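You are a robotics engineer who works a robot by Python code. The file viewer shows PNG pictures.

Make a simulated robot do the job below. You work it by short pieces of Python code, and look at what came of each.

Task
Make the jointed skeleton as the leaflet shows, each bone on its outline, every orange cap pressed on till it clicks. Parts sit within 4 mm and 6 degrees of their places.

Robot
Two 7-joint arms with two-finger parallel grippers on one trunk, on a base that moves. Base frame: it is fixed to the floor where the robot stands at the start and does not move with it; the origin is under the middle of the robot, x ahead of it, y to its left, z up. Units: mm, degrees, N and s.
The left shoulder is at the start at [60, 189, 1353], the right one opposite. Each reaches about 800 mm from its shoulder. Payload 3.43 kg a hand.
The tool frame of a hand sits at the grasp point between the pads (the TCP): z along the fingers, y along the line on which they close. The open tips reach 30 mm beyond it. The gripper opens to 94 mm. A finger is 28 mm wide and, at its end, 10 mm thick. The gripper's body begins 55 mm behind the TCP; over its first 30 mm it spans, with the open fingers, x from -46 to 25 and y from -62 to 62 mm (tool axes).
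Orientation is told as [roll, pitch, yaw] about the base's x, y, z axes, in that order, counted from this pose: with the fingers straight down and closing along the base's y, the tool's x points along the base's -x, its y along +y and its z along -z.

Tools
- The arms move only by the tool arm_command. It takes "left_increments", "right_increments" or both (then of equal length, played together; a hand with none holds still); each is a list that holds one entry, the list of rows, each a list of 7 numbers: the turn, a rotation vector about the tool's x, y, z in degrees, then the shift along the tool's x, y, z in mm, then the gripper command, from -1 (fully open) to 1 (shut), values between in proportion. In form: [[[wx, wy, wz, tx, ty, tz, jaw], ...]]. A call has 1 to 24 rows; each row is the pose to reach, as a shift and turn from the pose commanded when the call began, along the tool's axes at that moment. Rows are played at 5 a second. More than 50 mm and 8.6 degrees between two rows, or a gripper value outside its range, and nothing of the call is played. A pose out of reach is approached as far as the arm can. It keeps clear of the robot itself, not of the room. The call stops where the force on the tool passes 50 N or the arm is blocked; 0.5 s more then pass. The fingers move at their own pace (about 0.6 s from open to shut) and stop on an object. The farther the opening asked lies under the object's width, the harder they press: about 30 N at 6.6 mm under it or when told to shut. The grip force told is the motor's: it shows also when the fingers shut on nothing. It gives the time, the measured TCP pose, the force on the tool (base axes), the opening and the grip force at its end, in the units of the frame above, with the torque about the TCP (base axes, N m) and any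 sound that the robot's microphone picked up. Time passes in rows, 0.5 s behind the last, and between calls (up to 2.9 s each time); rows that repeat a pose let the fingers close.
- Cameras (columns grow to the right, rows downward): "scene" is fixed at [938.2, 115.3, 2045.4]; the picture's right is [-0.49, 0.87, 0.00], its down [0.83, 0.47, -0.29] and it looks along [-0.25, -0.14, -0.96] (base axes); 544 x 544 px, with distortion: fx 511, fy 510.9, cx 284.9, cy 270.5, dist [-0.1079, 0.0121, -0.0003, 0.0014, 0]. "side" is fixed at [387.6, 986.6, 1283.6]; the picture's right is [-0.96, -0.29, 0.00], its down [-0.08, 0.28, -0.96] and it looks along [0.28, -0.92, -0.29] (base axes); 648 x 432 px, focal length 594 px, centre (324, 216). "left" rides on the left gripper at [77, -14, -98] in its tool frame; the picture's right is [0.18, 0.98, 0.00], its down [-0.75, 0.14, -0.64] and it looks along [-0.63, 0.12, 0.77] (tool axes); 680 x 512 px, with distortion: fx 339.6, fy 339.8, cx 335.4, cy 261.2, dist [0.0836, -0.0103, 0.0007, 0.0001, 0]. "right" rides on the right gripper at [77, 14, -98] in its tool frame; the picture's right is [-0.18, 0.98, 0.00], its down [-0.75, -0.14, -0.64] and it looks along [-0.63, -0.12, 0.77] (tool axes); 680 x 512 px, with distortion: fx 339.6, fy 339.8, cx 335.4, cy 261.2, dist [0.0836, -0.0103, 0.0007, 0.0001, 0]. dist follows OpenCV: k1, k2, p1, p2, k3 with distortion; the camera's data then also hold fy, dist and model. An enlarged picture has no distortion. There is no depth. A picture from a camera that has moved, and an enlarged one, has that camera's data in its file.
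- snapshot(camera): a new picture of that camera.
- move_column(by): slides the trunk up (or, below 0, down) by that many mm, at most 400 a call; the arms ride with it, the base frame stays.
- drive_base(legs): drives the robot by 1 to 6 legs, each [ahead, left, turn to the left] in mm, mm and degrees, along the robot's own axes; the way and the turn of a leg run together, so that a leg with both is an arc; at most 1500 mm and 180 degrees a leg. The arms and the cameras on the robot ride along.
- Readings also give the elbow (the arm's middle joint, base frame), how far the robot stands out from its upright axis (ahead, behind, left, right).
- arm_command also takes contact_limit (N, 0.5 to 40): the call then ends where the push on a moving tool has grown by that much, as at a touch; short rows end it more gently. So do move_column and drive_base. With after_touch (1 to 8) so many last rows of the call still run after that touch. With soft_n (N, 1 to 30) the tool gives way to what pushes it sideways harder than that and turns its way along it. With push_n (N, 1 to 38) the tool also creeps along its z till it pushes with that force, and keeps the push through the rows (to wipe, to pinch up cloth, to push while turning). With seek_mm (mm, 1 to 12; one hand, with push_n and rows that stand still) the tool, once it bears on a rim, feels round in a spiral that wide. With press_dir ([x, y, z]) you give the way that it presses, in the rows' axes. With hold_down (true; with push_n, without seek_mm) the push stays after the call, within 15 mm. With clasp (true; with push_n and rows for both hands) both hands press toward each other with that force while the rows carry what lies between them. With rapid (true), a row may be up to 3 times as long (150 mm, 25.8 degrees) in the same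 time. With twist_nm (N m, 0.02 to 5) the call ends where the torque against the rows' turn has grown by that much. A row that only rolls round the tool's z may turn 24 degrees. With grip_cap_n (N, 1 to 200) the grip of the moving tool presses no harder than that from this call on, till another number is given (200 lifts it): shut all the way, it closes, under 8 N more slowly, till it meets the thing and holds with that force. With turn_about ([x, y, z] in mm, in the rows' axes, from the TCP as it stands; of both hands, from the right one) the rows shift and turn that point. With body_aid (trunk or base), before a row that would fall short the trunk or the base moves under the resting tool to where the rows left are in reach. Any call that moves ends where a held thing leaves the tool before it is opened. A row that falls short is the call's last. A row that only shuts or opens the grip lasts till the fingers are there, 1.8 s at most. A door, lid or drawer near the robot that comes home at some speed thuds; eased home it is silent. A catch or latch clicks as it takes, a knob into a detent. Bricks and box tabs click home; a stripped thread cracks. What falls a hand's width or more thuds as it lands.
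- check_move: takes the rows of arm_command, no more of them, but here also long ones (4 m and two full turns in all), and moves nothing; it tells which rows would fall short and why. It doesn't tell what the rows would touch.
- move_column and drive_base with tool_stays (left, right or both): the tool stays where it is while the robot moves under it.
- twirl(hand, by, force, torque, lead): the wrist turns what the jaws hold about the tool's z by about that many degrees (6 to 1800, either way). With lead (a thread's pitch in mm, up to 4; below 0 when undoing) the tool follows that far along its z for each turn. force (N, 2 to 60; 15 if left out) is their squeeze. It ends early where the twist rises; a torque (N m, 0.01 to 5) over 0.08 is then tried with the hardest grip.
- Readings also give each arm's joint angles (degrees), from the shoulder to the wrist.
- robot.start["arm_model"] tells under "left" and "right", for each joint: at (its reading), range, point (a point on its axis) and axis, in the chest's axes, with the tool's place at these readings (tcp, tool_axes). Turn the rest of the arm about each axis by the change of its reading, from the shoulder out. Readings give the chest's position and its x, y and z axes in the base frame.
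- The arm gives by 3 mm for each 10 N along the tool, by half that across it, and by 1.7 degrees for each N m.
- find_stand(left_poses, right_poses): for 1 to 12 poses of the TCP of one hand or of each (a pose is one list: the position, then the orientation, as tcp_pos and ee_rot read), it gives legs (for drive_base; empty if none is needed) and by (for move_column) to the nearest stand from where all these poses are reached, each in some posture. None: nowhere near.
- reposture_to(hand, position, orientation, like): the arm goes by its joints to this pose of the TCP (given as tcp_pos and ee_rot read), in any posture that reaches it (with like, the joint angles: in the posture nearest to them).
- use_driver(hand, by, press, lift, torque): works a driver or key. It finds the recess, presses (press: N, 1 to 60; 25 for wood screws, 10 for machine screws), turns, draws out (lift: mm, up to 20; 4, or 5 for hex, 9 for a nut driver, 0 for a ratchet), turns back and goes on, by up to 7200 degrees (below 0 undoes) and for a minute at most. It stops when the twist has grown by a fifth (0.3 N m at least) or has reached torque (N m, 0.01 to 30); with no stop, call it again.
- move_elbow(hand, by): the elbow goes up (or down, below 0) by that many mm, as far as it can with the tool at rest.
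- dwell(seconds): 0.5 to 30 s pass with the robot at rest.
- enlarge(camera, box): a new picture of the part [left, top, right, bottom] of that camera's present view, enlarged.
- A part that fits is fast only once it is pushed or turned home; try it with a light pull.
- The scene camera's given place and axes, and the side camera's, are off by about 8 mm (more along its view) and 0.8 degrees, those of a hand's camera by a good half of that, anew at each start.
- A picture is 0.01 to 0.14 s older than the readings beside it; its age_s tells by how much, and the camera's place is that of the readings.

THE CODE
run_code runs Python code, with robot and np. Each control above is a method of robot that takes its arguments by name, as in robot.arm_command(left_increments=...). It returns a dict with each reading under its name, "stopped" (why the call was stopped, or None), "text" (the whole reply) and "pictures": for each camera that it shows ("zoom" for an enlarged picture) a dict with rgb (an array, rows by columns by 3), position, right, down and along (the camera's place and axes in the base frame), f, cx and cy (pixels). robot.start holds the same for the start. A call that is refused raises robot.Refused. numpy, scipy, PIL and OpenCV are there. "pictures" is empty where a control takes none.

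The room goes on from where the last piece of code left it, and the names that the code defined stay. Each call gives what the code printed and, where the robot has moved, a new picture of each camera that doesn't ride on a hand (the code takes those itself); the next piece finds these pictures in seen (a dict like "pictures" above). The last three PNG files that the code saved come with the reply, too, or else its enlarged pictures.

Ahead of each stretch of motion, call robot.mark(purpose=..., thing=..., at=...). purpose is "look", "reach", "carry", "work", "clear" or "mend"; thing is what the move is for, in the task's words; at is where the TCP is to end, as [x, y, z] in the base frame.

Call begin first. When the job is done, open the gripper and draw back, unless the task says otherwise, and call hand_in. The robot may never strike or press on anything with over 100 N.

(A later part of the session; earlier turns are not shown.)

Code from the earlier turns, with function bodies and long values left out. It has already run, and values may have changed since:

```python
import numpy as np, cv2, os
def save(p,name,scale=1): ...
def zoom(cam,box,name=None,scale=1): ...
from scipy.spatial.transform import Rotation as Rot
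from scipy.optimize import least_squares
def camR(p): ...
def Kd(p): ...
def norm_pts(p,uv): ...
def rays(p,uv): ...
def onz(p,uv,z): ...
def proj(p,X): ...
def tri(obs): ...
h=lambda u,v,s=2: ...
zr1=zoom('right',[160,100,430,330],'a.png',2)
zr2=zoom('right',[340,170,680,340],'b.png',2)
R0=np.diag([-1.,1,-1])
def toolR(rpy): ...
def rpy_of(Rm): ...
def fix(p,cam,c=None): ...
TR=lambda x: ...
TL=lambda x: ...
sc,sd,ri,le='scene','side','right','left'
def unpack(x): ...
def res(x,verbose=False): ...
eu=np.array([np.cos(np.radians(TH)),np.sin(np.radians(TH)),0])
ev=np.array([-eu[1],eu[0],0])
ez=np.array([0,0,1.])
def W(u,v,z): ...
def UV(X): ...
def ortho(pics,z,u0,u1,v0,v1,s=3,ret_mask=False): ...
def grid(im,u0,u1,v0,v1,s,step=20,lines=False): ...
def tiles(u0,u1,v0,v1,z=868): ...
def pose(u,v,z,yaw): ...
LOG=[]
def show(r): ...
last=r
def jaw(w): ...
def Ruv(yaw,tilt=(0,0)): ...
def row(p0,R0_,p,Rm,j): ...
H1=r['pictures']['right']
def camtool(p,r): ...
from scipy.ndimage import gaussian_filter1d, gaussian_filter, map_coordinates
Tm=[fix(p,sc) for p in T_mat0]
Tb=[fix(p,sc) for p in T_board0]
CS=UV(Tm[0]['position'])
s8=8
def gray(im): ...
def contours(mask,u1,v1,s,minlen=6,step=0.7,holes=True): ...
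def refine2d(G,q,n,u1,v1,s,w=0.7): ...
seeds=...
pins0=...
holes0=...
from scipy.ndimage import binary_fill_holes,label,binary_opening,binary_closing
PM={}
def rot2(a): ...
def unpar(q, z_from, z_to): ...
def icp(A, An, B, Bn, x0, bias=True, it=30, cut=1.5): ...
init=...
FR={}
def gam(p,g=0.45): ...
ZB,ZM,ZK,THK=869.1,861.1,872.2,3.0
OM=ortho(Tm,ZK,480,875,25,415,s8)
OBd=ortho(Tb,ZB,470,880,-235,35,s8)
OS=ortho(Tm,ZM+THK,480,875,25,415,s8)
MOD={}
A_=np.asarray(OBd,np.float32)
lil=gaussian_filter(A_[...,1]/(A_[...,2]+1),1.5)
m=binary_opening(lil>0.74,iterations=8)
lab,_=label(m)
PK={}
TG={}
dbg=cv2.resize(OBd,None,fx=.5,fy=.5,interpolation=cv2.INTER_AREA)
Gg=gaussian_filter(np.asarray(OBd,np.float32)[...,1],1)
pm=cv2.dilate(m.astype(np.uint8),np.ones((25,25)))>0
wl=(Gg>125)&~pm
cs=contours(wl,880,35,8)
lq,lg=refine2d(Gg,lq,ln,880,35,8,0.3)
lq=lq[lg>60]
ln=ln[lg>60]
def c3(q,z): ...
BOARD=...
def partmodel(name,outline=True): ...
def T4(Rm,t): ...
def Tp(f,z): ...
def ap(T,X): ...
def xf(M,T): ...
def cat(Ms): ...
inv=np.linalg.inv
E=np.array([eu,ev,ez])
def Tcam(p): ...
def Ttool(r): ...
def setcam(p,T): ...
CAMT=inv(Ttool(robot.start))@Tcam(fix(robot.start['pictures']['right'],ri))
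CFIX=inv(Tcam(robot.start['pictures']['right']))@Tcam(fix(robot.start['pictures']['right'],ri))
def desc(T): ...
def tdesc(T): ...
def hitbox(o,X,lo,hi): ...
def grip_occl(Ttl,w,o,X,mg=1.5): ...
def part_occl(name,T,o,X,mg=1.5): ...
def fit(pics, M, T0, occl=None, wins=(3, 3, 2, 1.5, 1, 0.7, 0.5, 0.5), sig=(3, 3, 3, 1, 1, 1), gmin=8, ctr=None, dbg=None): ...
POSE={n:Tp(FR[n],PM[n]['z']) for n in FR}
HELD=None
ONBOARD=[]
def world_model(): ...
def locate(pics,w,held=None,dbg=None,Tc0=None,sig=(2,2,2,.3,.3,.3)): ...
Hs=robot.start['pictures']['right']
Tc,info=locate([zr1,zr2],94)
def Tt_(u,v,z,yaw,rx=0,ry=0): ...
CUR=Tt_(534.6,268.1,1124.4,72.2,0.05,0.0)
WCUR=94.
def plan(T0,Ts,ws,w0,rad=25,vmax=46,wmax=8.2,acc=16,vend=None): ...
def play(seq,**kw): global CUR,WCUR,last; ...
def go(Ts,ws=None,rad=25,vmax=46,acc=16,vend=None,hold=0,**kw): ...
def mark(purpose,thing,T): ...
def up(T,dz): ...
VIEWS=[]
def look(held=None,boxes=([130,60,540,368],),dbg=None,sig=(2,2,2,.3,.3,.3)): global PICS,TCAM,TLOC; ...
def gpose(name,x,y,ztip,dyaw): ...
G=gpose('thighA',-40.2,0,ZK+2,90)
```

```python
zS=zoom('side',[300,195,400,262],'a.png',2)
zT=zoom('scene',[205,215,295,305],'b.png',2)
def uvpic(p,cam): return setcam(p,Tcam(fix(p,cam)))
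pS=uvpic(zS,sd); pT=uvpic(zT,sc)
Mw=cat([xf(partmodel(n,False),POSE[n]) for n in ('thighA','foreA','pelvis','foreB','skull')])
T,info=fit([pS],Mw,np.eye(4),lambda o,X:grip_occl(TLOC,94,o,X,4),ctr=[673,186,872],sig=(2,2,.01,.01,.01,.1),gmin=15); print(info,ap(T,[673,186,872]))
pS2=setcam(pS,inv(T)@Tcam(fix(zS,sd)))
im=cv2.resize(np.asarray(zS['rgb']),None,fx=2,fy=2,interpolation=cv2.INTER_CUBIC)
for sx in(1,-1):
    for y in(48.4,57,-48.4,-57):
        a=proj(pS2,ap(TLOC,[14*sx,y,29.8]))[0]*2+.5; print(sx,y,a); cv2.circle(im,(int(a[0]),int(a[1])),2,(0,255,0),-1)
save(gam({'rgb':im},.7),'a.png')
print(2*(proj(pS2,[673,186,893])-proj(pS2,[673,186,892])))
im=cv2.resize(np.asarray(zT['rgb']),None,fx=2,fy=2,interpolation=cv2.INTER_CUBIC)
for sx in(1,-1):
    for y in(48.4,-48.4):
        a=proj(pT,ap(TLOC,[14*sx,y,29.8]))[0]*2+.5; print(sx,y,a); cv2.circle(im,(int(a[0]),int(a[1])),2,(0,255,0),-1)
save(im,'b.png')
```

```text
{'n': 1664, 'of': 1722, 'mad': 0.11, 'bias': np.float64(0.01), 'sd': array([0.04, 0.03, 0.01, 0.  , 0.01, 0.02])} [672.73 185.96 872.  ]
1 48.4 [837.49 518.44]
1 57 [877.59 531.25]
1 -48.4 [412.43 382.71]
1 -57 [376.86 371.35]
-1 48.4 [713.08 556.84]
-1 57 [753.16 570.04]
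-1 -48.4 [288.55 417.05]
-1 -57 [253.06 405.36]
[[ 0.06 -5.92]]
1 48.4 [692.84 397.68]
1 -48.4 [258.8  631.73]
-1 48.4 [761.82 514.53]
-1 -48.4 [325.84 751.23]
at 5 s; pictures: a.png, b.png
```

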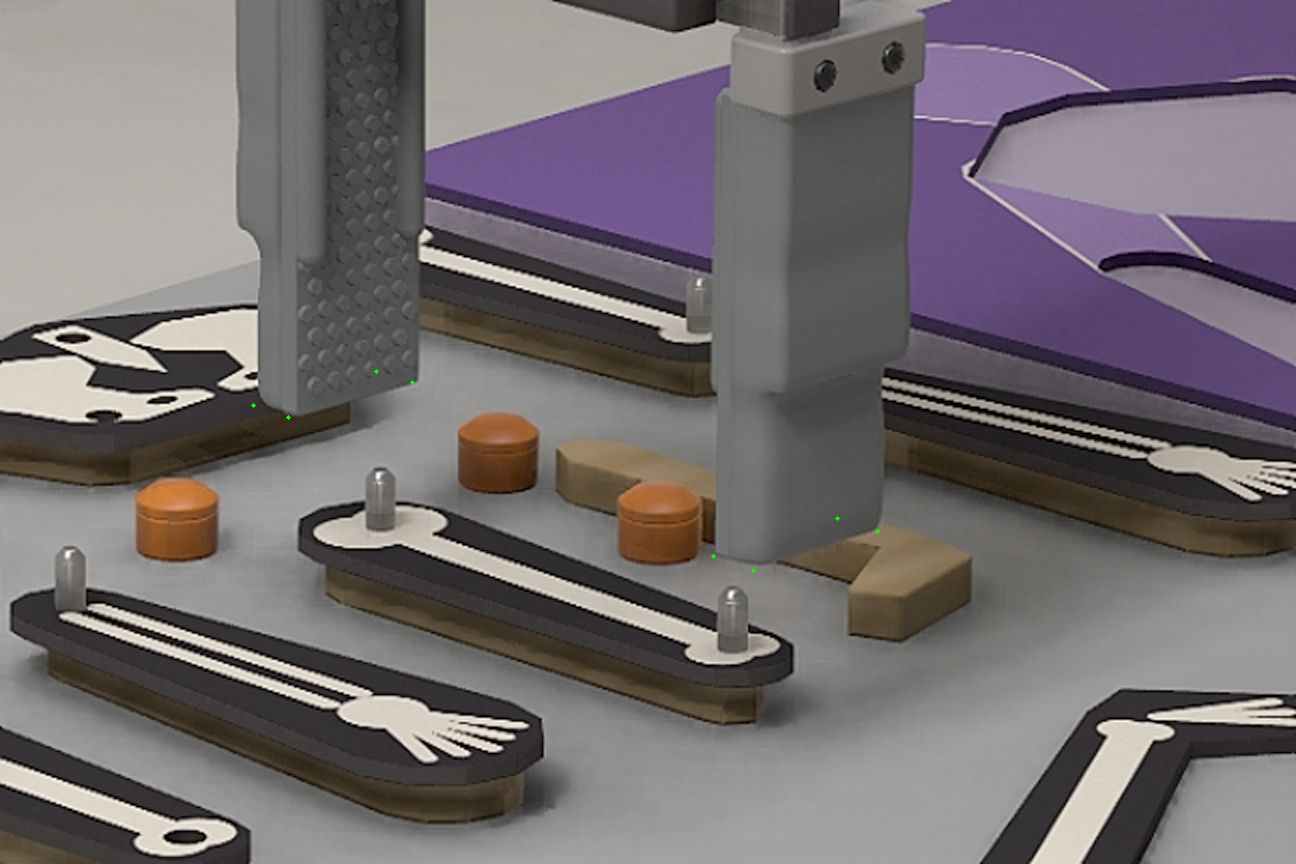

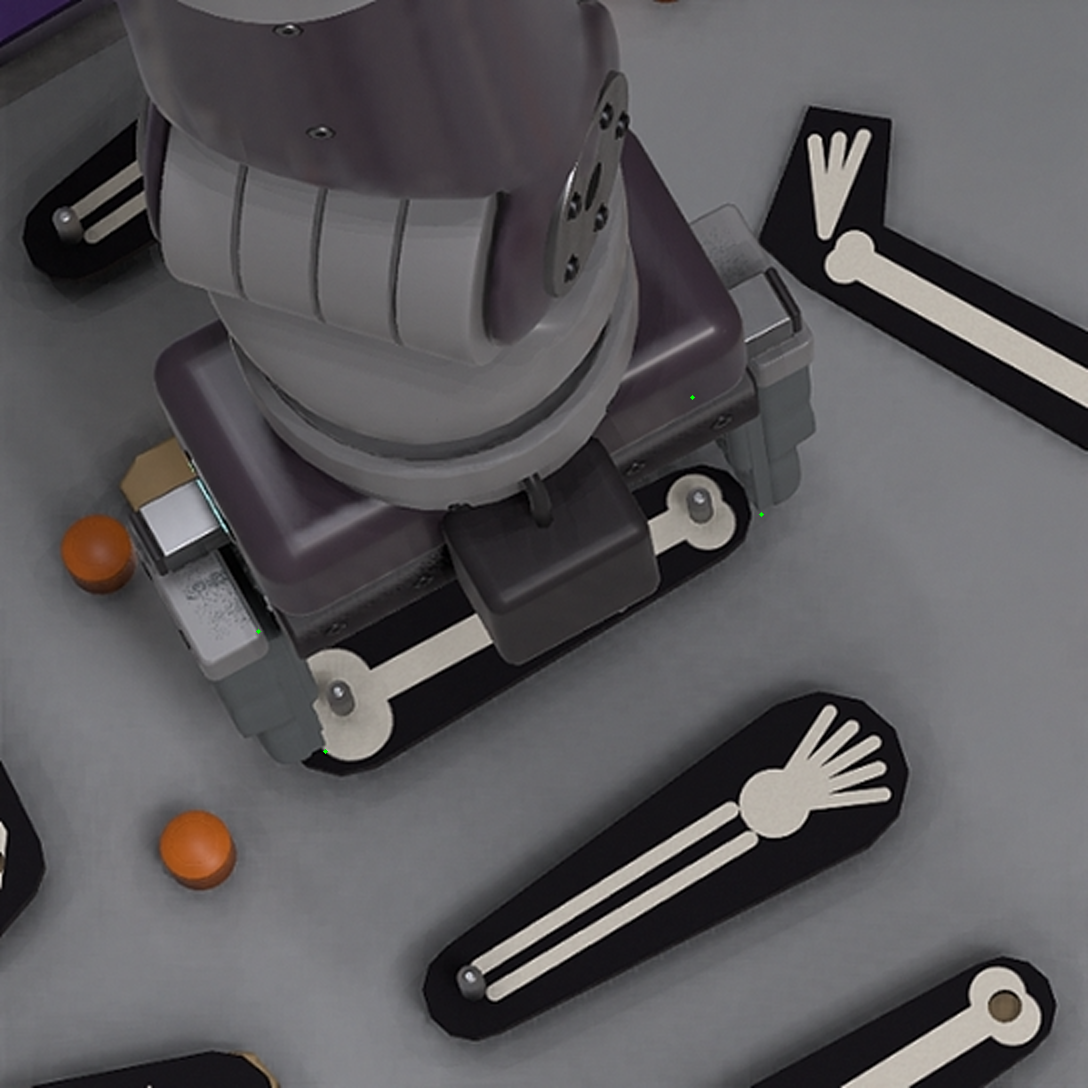

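```python
def sync():
    global CUR
    d=tdesc(TLOC); c=tdesc(CUR); CUR=Tt_(d[0],d[1],d[2],d[5],c[3],c[4])
sync()
go([G],acc=10)
r=play([(G,88),(G,83),(G,80),(G,80)])
def inhand(name,T0=None,dbg=None,outline=True,sig=(2,2,1,.7,.7,2)):
    global HT
    ps=[setcam(p,TCAM) for p in PICS]; T0=TLOC@HT if T0 is None else T0
    T,info=fit(ps,partmodel(name,outline),T0,lambda o,X:grip_occl(TLOC,last['right_gripper_width'],o,X),sig=sig,dbg=dbg,gmin=6)
    print(name,info,'\n world',desc(T),'in tool',tdesc(inv(TLOC)@T)); return T
HELD='thighA'; HT=inv(G)@POSE[HELD]
look(HT); T=inhand(HELD,POSE[HELD],dbg='a.png'); print(desc(POSE[HELD])); HT=inv(TLOC)@T; save(PICS[1],'b.png',1.5)
```

```text
rows 3
t 6.5 stop None | uvz [670.39 186.12 907.7 ] rot [ 0.   0.  87.1] F [0.3, -0.4, 0.3] M [-0.01, 0.02, 0.01] w 94.1 g 0.0
   > right joints allow a turn about the tool's z of: [360.0, -270.0]
t 7.8 stop None | uvz [670.75 186.3  907.8 ] rot [ 0.2  0.1 87. ] F [-0.2, -0.5, -0.2] M [0.0, -0.02, 0.05] w 84.1 g 19.7
   > right joints allow a turn about the tool's z of: [360.0, -270.0]
{'n': 491, 'of': 1858, 'mad': 0.115, 'bias': np.float64(-0.05), 'sd': array([0.29, 0.29, 0.22, 0.21, 0.1 , 0.1 ])}
 located [671.22 189.54 908.43  -0.55  -0.01  87.38] 
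 cam-given [671.61 188.11 908.75   0.17   0.11  86.95] 
 commanded [673.55 186.49 904.2    0.     0.    87.06]
thighA {'n': 220, 'of': 1136, 'mad': 0.093, 'bias': np.float64(-0.0), 'sd': array([0.39, 0.41, 0.84, 0.68, 0.68, 0.42])} 
 world [713.81 185.31 872.32   0.    -0.    -2.72] in tool [  2.28 -42.39  36.52   0.01   0.55  90.1 ]
[713.7  184.43 872.2    0.     0.    -2.94]
at 8 s; pictures: scene, side, a.png, b.png
```

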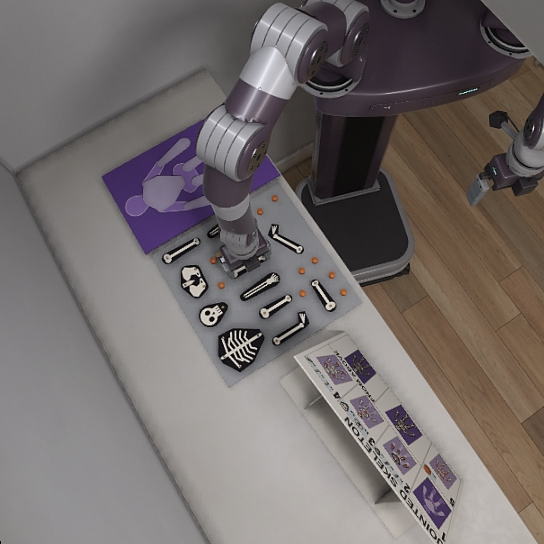

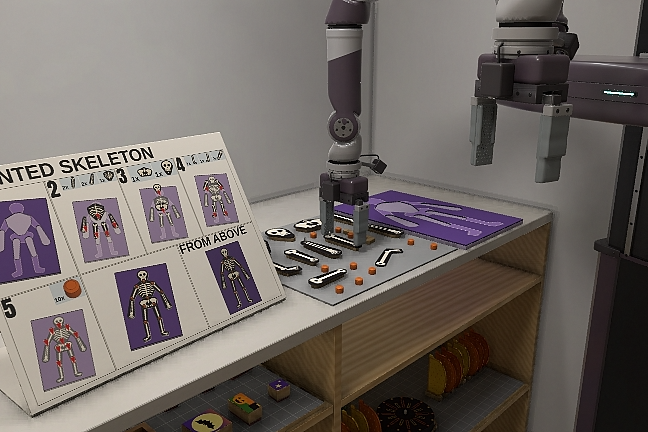

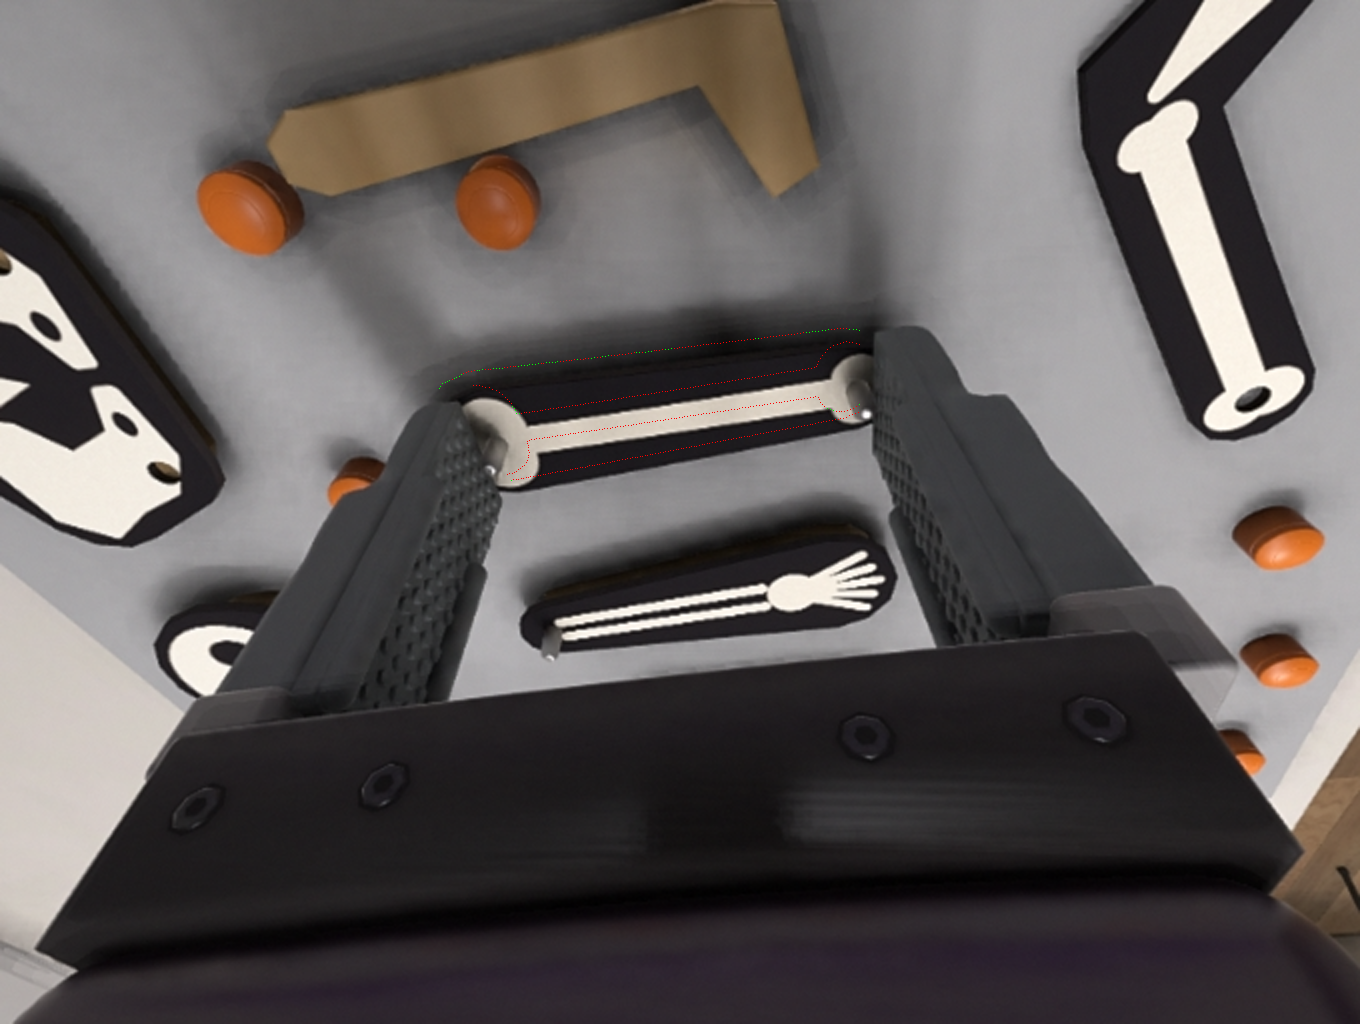

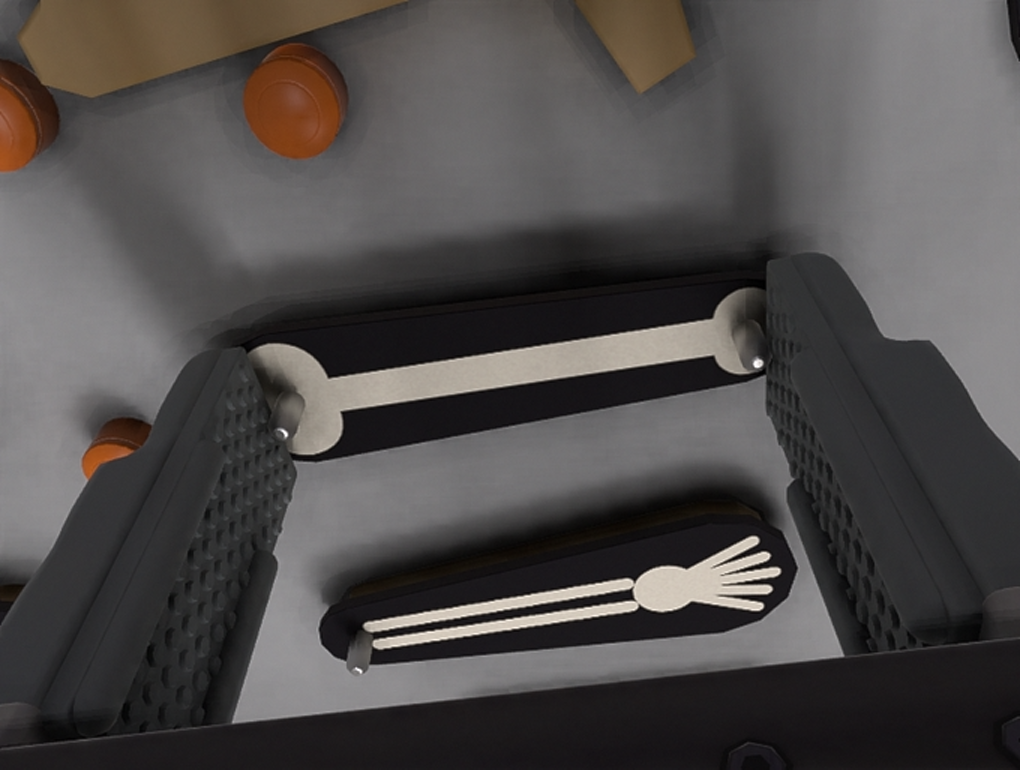

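```python
def coarse(p,M,T0,occl,rng=(6,6,4),step=1.0,yaws=(0,),npts=500):
    G=gaussian_filter(np.asarray(p['rgb'],np.float32)[...,1],1.0); o=p['position']
    Q=ap(T0,M['Q']); N=M['N']@T0[:3,:3].T; X=Q.copy(); X[:,2]-=M['D']*(((o-Q)*N).sum(1)>0)
    uv=proj(p,X); c=(X-o)@p['along']; ok=(c>20)&(np.linalg.norm(X-o,axis=1)<c*1.7)&(uv[:,0]>8)&(uv[:,0]<G.shape[1]-9)&(uv[:,1]>8)&(uv[:,1]<G.shape[0]-9)
    if occl is not None: ok[ok]=~occl(o,X[ok])
    X=X[ok];N=N[ok]; k=np.linspace(0,len(X)-1,min(npts,len(X))).astype(int); X=X[k];N=N[k]; ctr=X.mean(0); best=(-1e9,None)
    gs=[np.arange(-r,r+1e-6,step) if r else [0] for r in rng]; D=np.array(np.meshgrid(*gs)).reshape(3,-1).T
    for yw in yaws:
        Rm=Rot.from_euler('z',yw,degrees=True).as_matrix(); Y=(X-ctr)@Rm.T+ctr; n=N@Rm.T
        val=0
        for sg in(1,-1):
            uv=proj(p,(Y[None]+D[:,None]+sg*.6*n[None]).reshape(-1,3)); val=val+sg*map_coordinates(G,[uv[:,1],uv[:,0]],order=1,mode='nearest').reshape(len(D),-1)
        sc_=np.clip(val,-40,40).mean(1); i=sc_.argmax()
        if sc_[i]>best[0]: best=(sc_[i],T4(Rm,ctr+D[i]-Rm@ctr)@T0)
    return best[1]
OFF=np.array([0.5,-1,-2.5])
def locate(pics,w,held=None,dbg=None,Tc0=None,sig=(2,2,2,.3,.3,.3)):
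    Tc=Tcam(pics[0])@CFIX; Tc[:3,3]+=OFF; Tt=Tc@inv(CAMT); ps=[setcam(p,Tc) for p in pics]
    def oc(o,X):
        hit=grip_occl(Tt,w,o,X)
        if held is not None: hit|=part_occl(HELD,Tt@held,o,X,2.5)
        return hit
    M=world_model(); keep=np.ones(len(M['Q']),bool)
    for n in ONBOARD:
        cov=part_occl(n,POSE[n],Tc[:3,3],M['Q'],1.5); own=(np.abs(M['Q'][:,2]-POSE[n][2,3])<.3)&(np.arange(len(keep))>=len(BOARD['Q'])); keep&=~cov|own
    M={k:M[k][keep] for k in M}
    T=coarse(ps[0],M,np.eye(4),oc,(5,5,4))
    T,info=fit(ps,M,T,oc,ctr=Tt[:3,3],sig=sig,dbg=dbg,wins=(1.5,1.5,1,1,.7,.5,.5))
    return inv(T)@Tc,info
def inhand(name,T0=None,dbg=None,outline=True,sig=(2,2,1,.7,.7,2),rng=(4,4,0),yaws=(-3,-1.5,0,1.5,3)):
    ps=[setcam(p,TCAM) for p in PICS]; T0=TLOC@HT if T0 is None else T0; oc=lambda o,X:grip_occl(TLOC,last['right_gripper_width'],o,X)
    T=coarse(ps[0],partmodel(name,outline),T0,oc,rng,.7,yaws)
    T,info=fit(ps,partmodel(name,outline),T,oc,sig=sig,dbg=dbg,gmin=6,wins=(1.5,1,1,.7,.5,.5))
    print(name,info,'\n world',desc(T),'in tool',tdesc(inv(TLOC)@T)); return T
VIEWS.pop(); HT=inv(G)@POSE[HELD]
look(HT); T=inhand(HELD,POSE[HELD],dbg='a.png'); print(desc(POSE[HELD])); HT=inv(TLOC)@T
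```

```text
{'n': 1835, 'of': 1846, 'mad': 0.055, 'bias': np.float64(-0.04), 'sd': array([0.07, 0.06, 0.04, 0.04, 0.04, 0.03])}
 located [672.59 186.37 905.61   0.19  -0.22  87.18] 
 cam-given [671.61 188.11 908.75   0.17   0.11  86.95] 
 commanded [673.55 186.49 904.2    0.     0.    87.06]
thighA {'n': 842, 'of': 1092, 'mad': 0.046, 'bias': np.float64(-0.04), 'sd': array([0.1 , 0.15, 0.26, 0.23, 0.42, 0.26])} 
 world [712.46 184.07 872.33  -0.34   0.17  -3.06] in tool [  0.47 -40.05  33.15   0.56  -0.02  90.24]
[713.7  184.43 872.2    0.     0.    -2.94]
at 8 s; pictures: a.png
```

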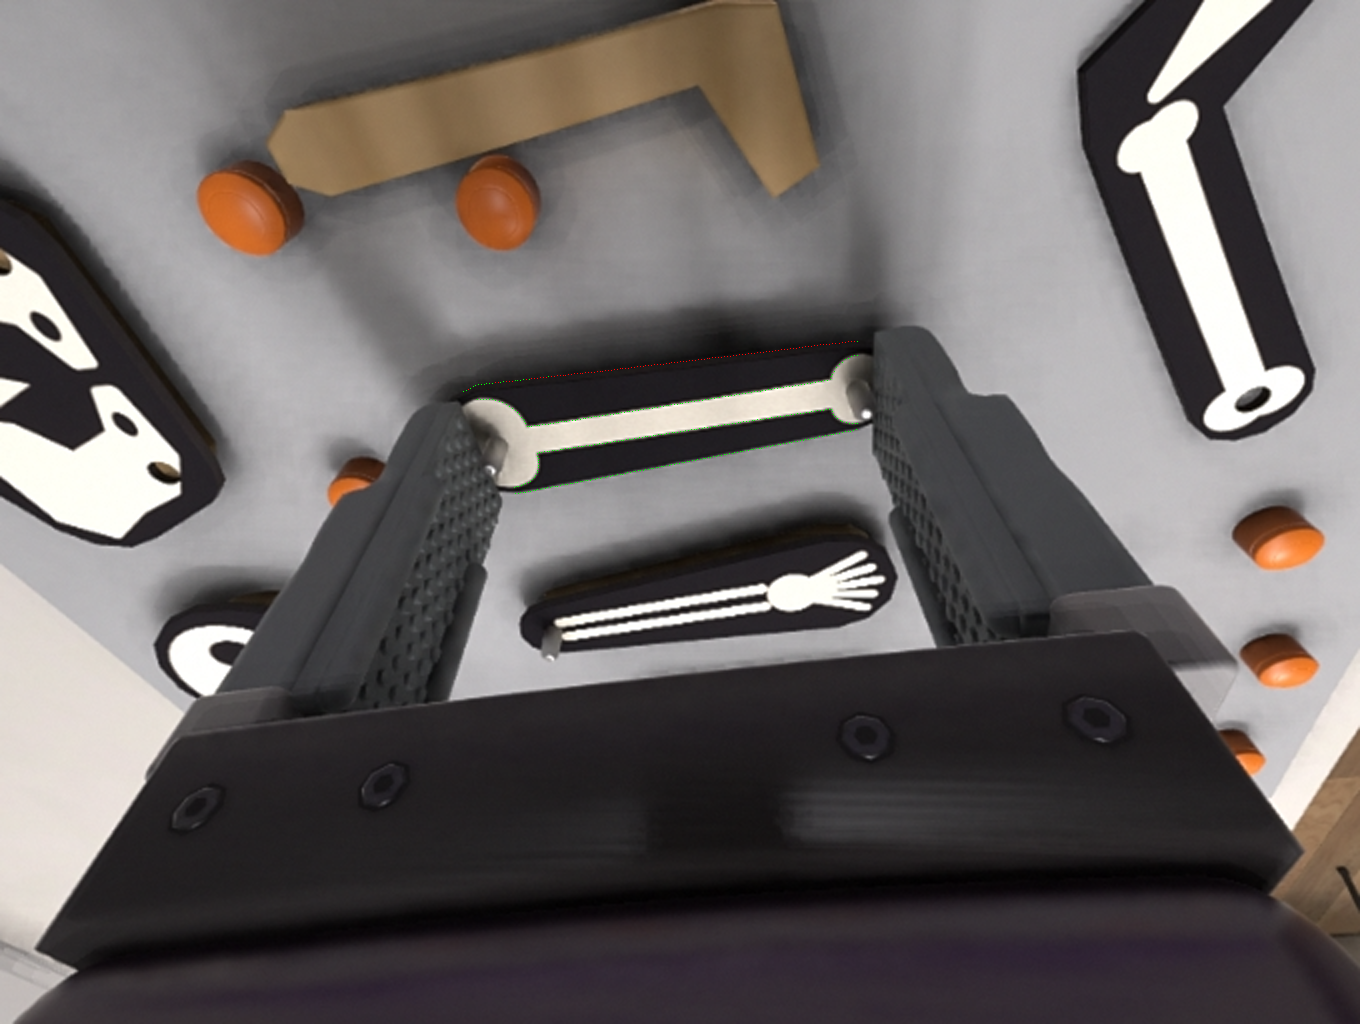

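```python
def flat(T):
    d=desc(T); return Tp([d[0],d[1],d[5]],d[2])
def toolfor(Tpart):
    # upright tool pose that puts the held part at Tpart (yaw and place only)
    Tn=TLOC@HT; D=Tpart@inv(flat(Tn)); d=tdesc(D@TLOC); c=tdesc(CUR); return Tt_(d[0],d[1],d[2],d[5],c[3],c[4])
GOAL=Tp(TG[('thighA','thighR')],ZB); Gp=toolfor(GOAL); print(tdesc(Gp))
mark('carry','thigh bone',Gp)
go([up(CUR,45),up(Gp,48),up(Gp,8)],rad=35,vend=8)
look(HT,dbg='b.png'); T=inhand(HELD,dbg='a.png'); print(desc(GOAL))
```

```text
[ 627.27 -130.88  902.38    0.      0.     97.36]
rows 13
t 11.4 stop None | uvz [ 624.88 -131.08  915.6 ] rot [ 0.1  0.1 97.1] F [0.5, 0.4, 0.7] M [-0.04, 0.04, -0.03] w 84.1 g 19.3
   > right joints allow a turn about the tool's z of: [360.0, -200.0]
{'n': 2701, 'of': 2958, 'mad': 0.065, 'bias': np.float64(-0.05), 'sd': array([0.06, 0.03, 0.04, 0.03, 0.03, 0.02])}
 located [ 625.71 -131.94  912.32    0.12   -0.09   97.24] 
 cam-given [ 625.06 -129.65  915.21    0.08    0.22   96.95] 
 commanded [ 627.27 -130.88  910.38    0.      0.     97.36]
thighA {'n': 822, 'of': 1094, 'mad': 0.045, 'bias': np.float64(-0.03), 'sd': array([0.09, 0.16, 0.26, 0.26, 0.45, 0.27])} 
 world [ 665.43 -127.32  879.05   -0.41    0.27    7.08] in tool [  0.47 -40.06  33.19   0.5    0.16  90.16]
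[ 666.92 -126.1   869.1     0.      0.      7.11]
at 11 s; pictures: scene, side, b.png, a.png
```

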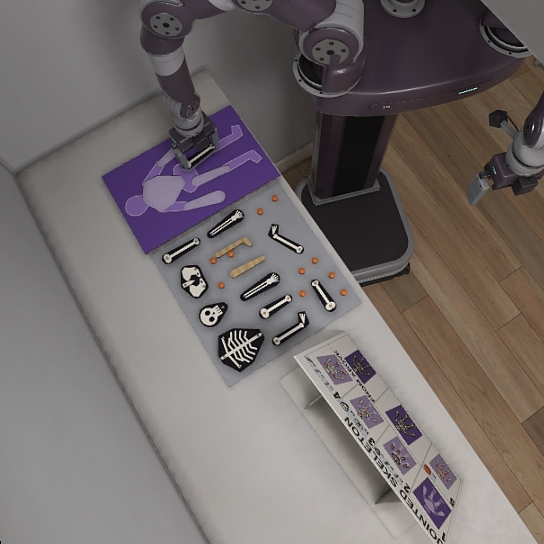

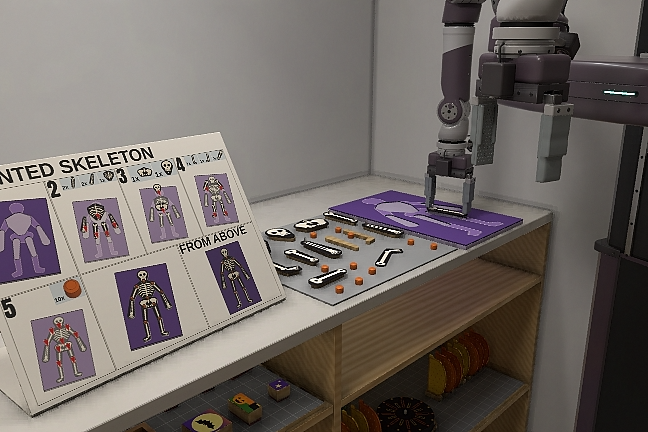

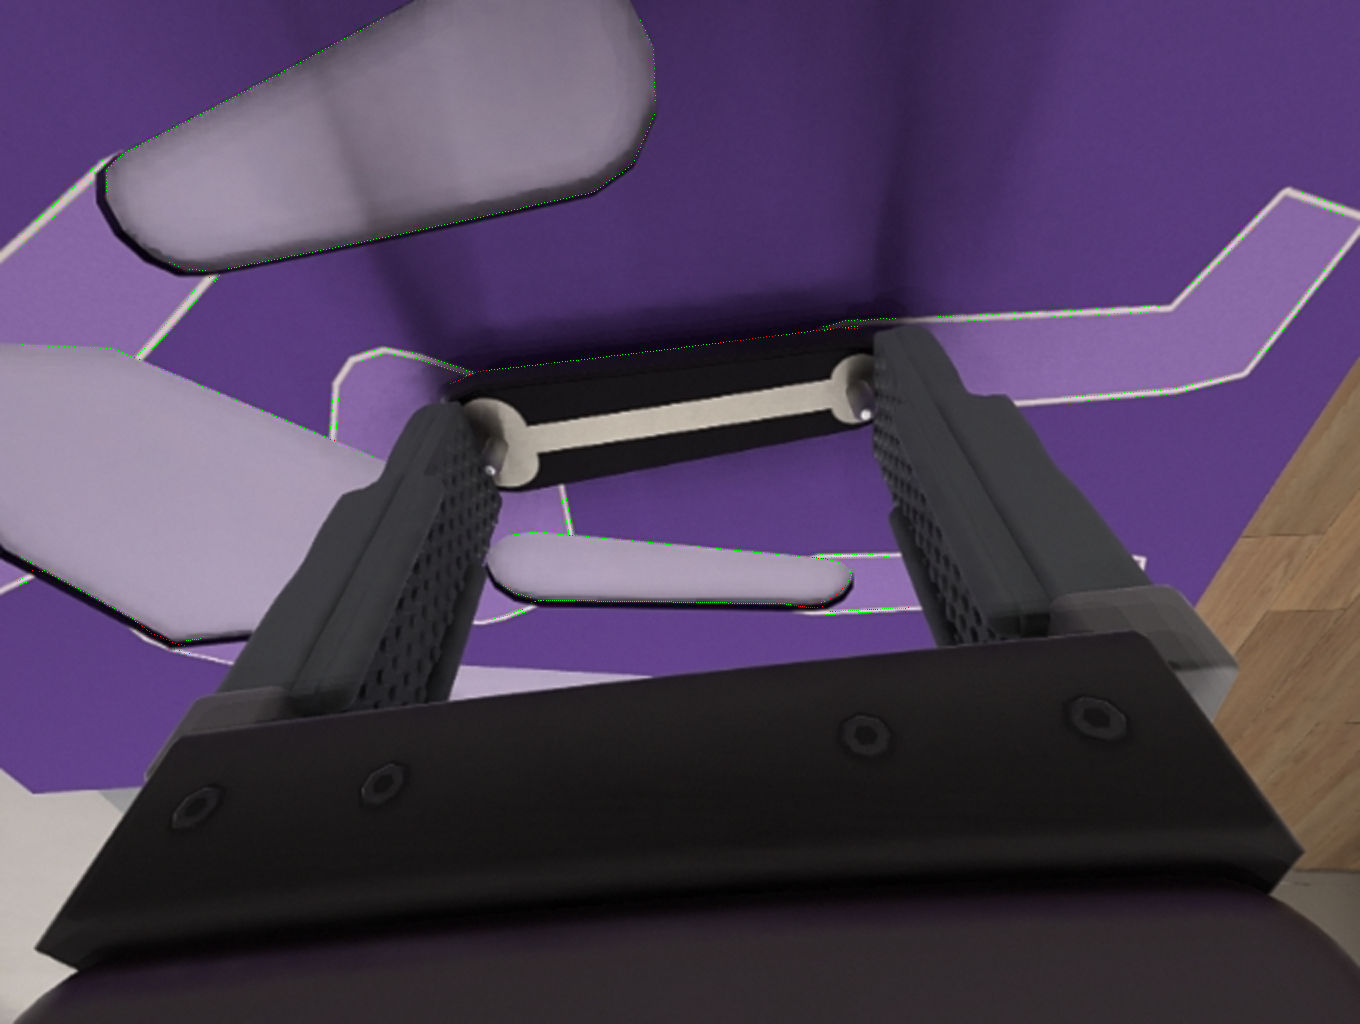

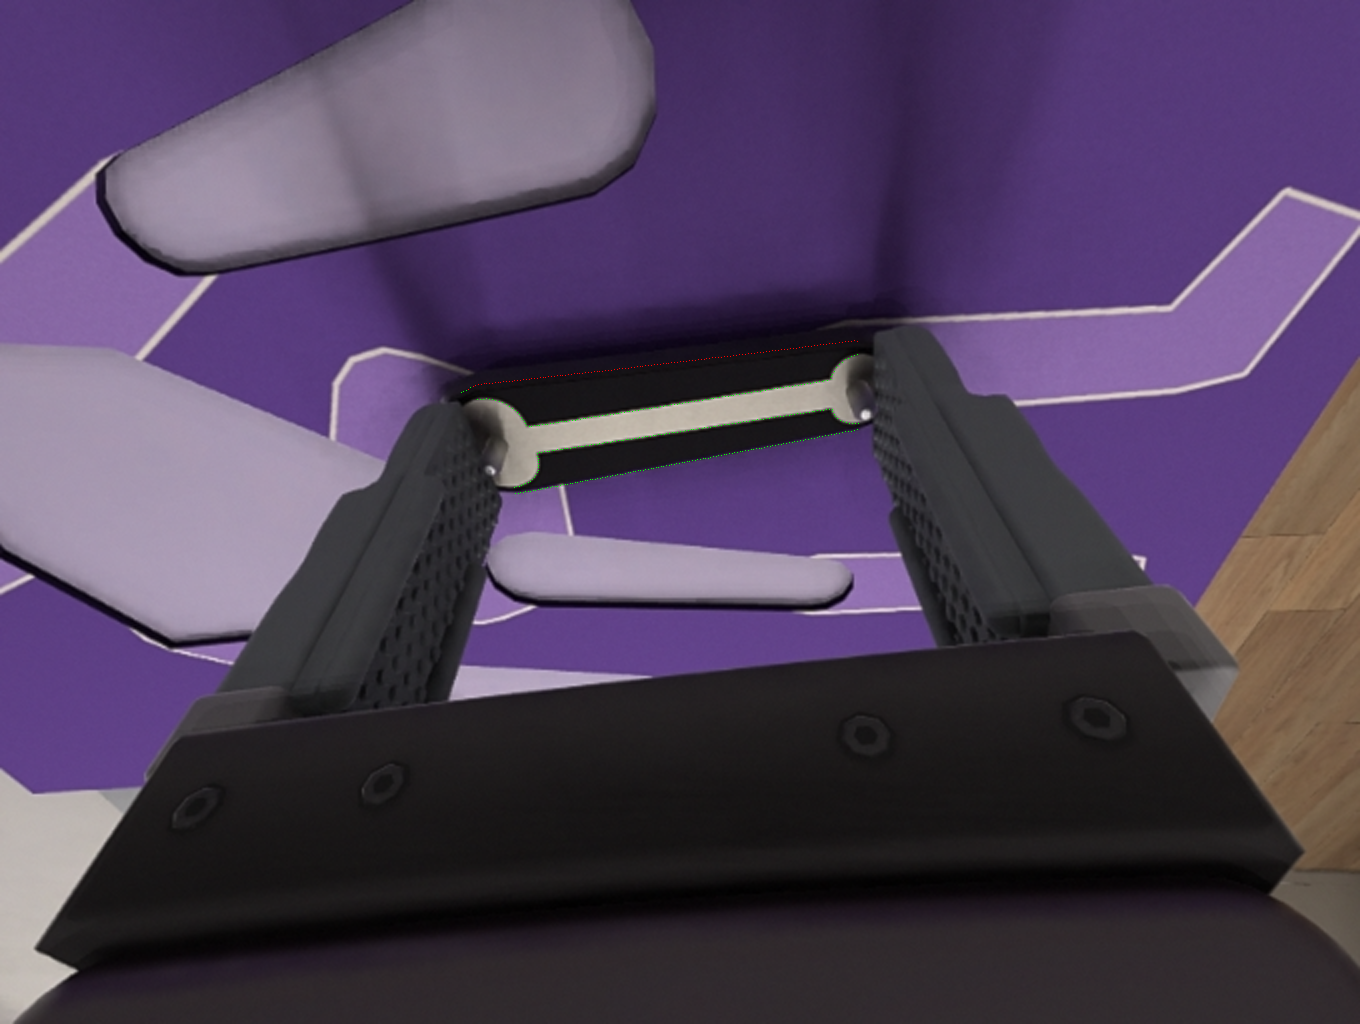

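```python
HT=inv(TLOC)@T
sync(); Gp=toolfor(GOAL)
go([up(Gp,4.3)],acc=4)
look(HT); T=inhand(HELD); print(desc(GOAL)); save(gam(PICS[1],.6),'a.png',1.5)
```

```text
rows 3
t 12.3 stop None | uvz [ 627.54 -128.19  907.9 ] rot [ 0.1  0.1 97.1] F [0.4, 0.4, -1.1] M [-0.02, 0.03, 0.0] w 84.1 g 19.8
   > right joints allow a turn about the tool's z of: [360.0, -200.0]
{'n': 2278, 'of': 2447, 'mad': 0.061, 'bias': np.float64(-0.05), 'sd': array([0.05, 0.03, 0.04, 0.03, 0.03, 0.02])}
 located [ 627.38 -129.94  906.69    0.09   -0.06   97.23] 
 cam-given [ 626.39 -128.03  909.2     0.09    0.16   96.95] 
 commanded [ 627.2  -130.75  906.67    0.      0.     97.27]
thighA {'n': 987, 'of': 1094, 'mad': 0.043, 'bias': np.float64(-0.03), 'sd': array([0.09, 0.16, 0.26, 0.26, 0.45, 0.26])} 
 world [ 667.13 -125.32  873.38   -0.44    0.34    7.12] in tool [  0.45 -40.07  33.24   0.5    0.25  90.11]
[ 666.92 -126.1   869.1     0.      0.      7.11]
at 12 s; pictures: scene, side, a.png
```

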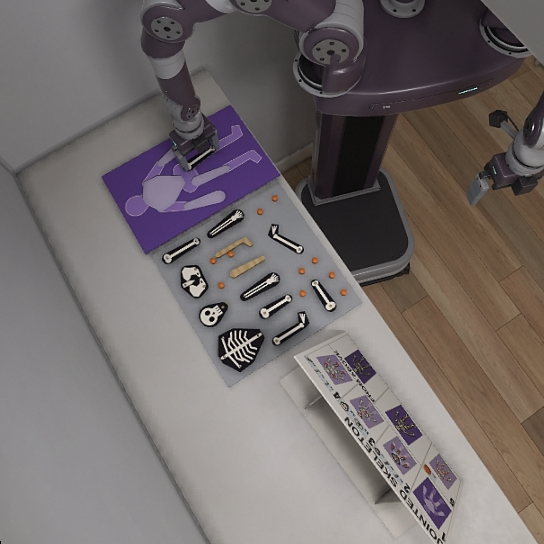

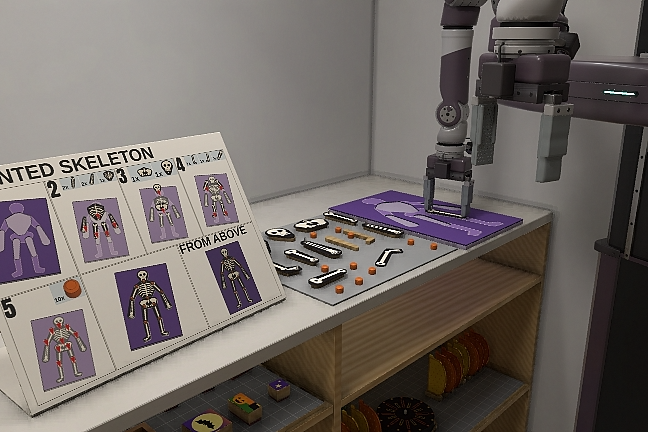

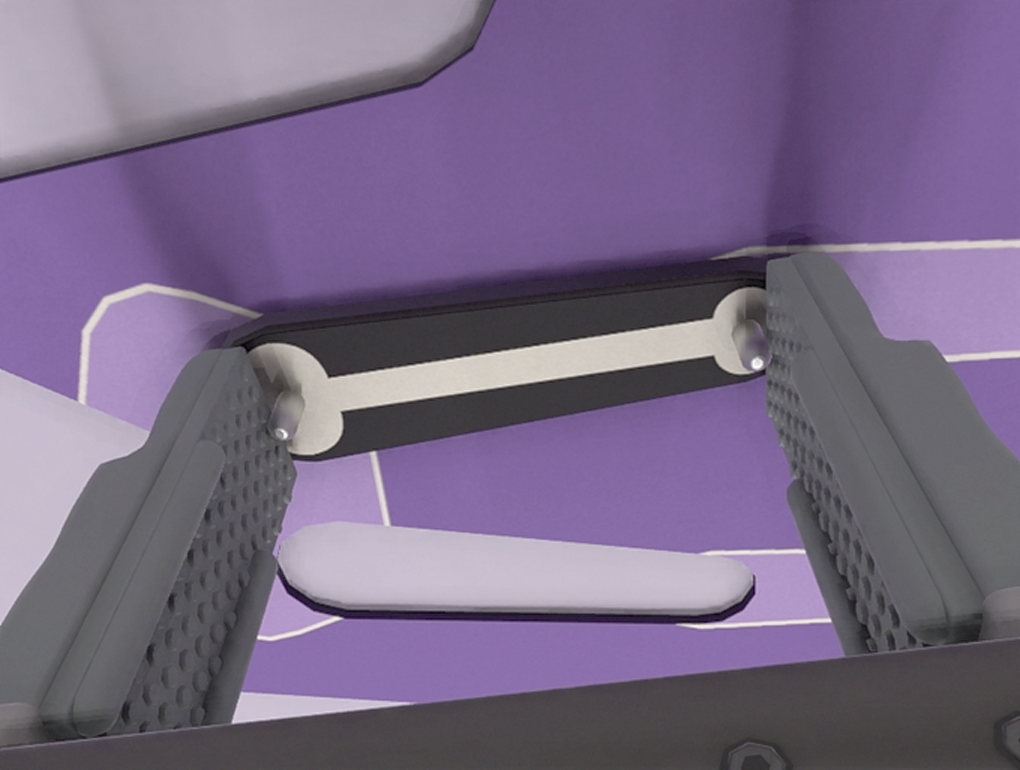

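```python
look(HT); T=inhand(HELD); print(desc(GOAL))
```

```text
{'n': 2274, 'of': 2447, 'mad': 0.061, 'bias': np.float64(-0.05), 'sd': array([0.05, 0.03, 0.04, 0.03, 0.03, 0.02])}
 located [ 627.38 -129.94  906.69    0.09   -0.06   97.23] 
 cam-given [ 626.39 -128.03  909.2     0.09    0.16   96.95] 
 commanded [ 627.2  -130.75  906.67    0.      0.     97.27]
thighA {'n': 991, 'of': 1094, 'mad': 0.042, 'bias': np.float64(-0.03), 'sd': array([0.09, 0.16, 0.26, 0.26, 0.44, 0.26])} 
 world [ 667.13 -125.32  873.38   -0.44    0.35    7.12] in tool [  0.45 -40.07  33.24   0.49   0.26  90.1 ]
[ 666.92 -126.1   869.1     0.      0.      7.11]
at 12 s; pictures: 094_zoom.png
```

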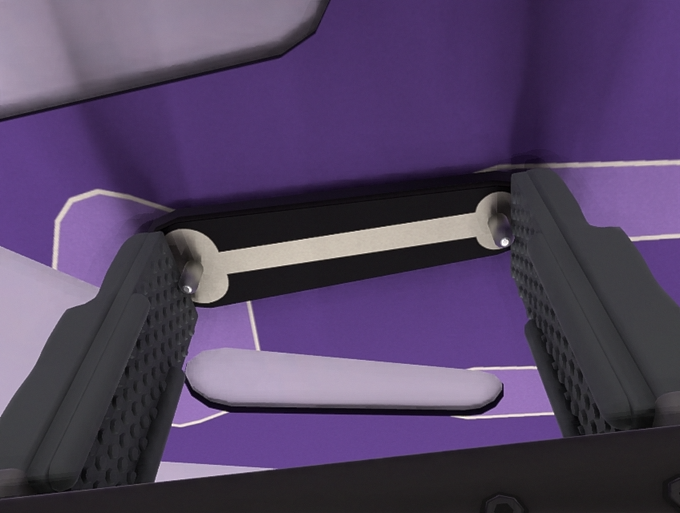

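```python
HT=inv(TLOC)@T
sync(); Gp=toolfor(GOAL); Gp[1,3]+=0.15
def given(): 
    p=robot.snapshot(camera='right')['pictures']['right']; return Tcam(p)@CFIX@inv(CAMT)
play([(up(Gp,z),WCUR) for z in (3.8,2.8,1.5,0.3,-0.7,-1.4)],contact_limit=4)
look(HT); T=inhand(HELD); print(desc(GOAL)); save(gam(PICS[1],.6),'a.png',1.5)
```

```text
t 13.9 stop stopped in row 5 (right hand): the force on the tool changed by as much as was asked; the commanded pose now lies on the row's line, as far along as the tool got | uvz [ 626.06 -128.19  905.7 ] rot [ 0.1  0.1 97.1] F [0.6, 0.3, 0.1] M [0.0, -0.03, -0.03] w 84.1 g 19.4
   > right joints allow a turn about the tool's z of: [360.0, -200.0]
   > stopped in row 5 (right hand): the force on the tool changed by as much as was asked; the commanded pose now lies on the row's line, as far along as the tool got
{'n': 2180, 'of': 2254, 'mad': 0.058, 'bias': np.float64(-0.05), 'sd': array([0.05, 0.03, 0.04, 0.03, 0.03, 0.02])}
 located [ 626.78 -130.3   902.6     0.11   -0.08   97.24] 
 cam-given [ 626.02 -127.81  906.04    0.07    0.13   97.  ] 
 commanded [ 627.17 -130.56  901.01    0.      0.     97.22]
thighA {'n': 1094, 'of': 1094, 'mad': 0.07, 'bias': np.float64(0.0), 'sd': array([0.08, 0.15, 0.25, 0.26, 0.4 , 0.23])} 
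 world [ 666.49 -125.51  869.28    0.72    0.23    7.18] in tool [  0.3  -40.07  33.23  -0.65   0.12  90.06]
[ 666.92 -126.1   869.1     0.      0.      7.11]
at 14 s; pictures: scene, side, a.png
```

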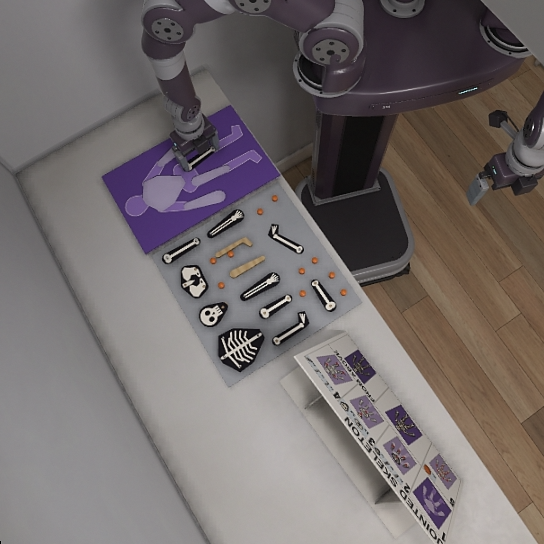

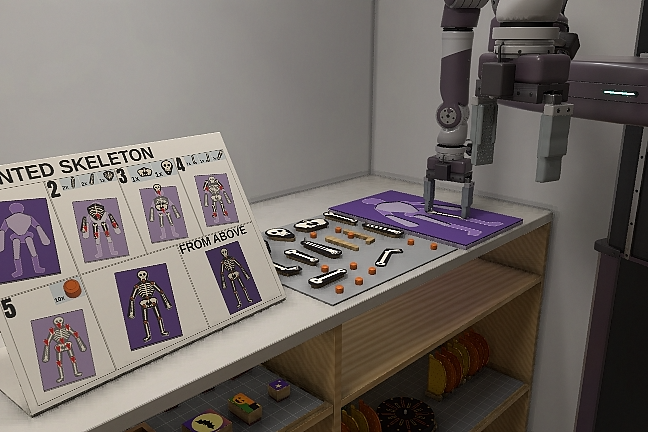

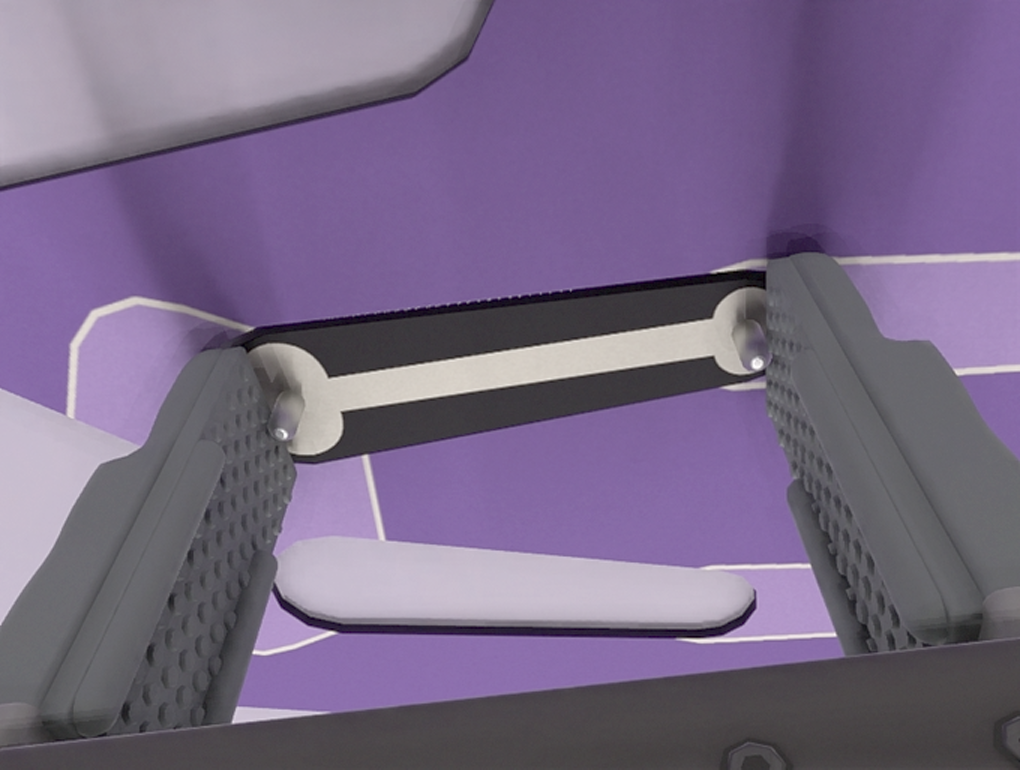

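```python
def release(Tfinal,wopen,name=None):
    global HELD
    POSE[HELD]=flat(Tfinal); ONBOARD.append(HELD); HELD=None
def leave_to(Gn,wopen,wnext,lift=45,hover=16,nopen=2,purpose='reach',thing='',via=None,rad=30):
    w0=WCUR; seq=[(CUR.copy(),wopen)]*nopen
    pts=[up(CUR,14),up(CUR,lift)]+(via or [])+[up(Gn,lift),up(Gn,hover)]
    ws=[wopen,wopen]+[wnext]*(len(pts)-2)
    seq+=plan(CUR,pts[1:],ws[1:],wopen,rad,46,8.2,14,8)
    mark(purpose,thing,Gn); print('rows',len(seq)); return play(seq)
sync(); Tf=flat(T); Tf[2,3]=ZB; release(Tf,94)
G=gpose('thighB',-40.55,0,ZK+2.5,90)
leave_to(G,94,94,thing='thigh bone',hover=14)
look(dbg='a.png')
```

```text
rows 13
t 18.0 stop None | uvz [788.99  66.38 919.9 ] rot [ 0.   0.  90.3] F [-0.1, 0.8, -0.3] M [0.0, 0.0, -0.01] w 94.3 g 0.0
   > right joints allow a turn about the tool's z of: [260.0, -80.0]
{'n': 1609, 'of': 1610, 'mad': 0.048, 'bias': np.float64(-0.04), 'sd': array([0.12, 0.05, 0.13, 0.06, 0.09, 0.05])}
 located [790.66  66.16 917.3   -0.1   -0.32  90.29] 
 cam-given [789.62  68.46 920.44   0.    -0.    90.13] 
 commanded [788.95  65.98 918.7    0.     0.    90.09]
at 18 s; pictures: scene, side, a.png
```

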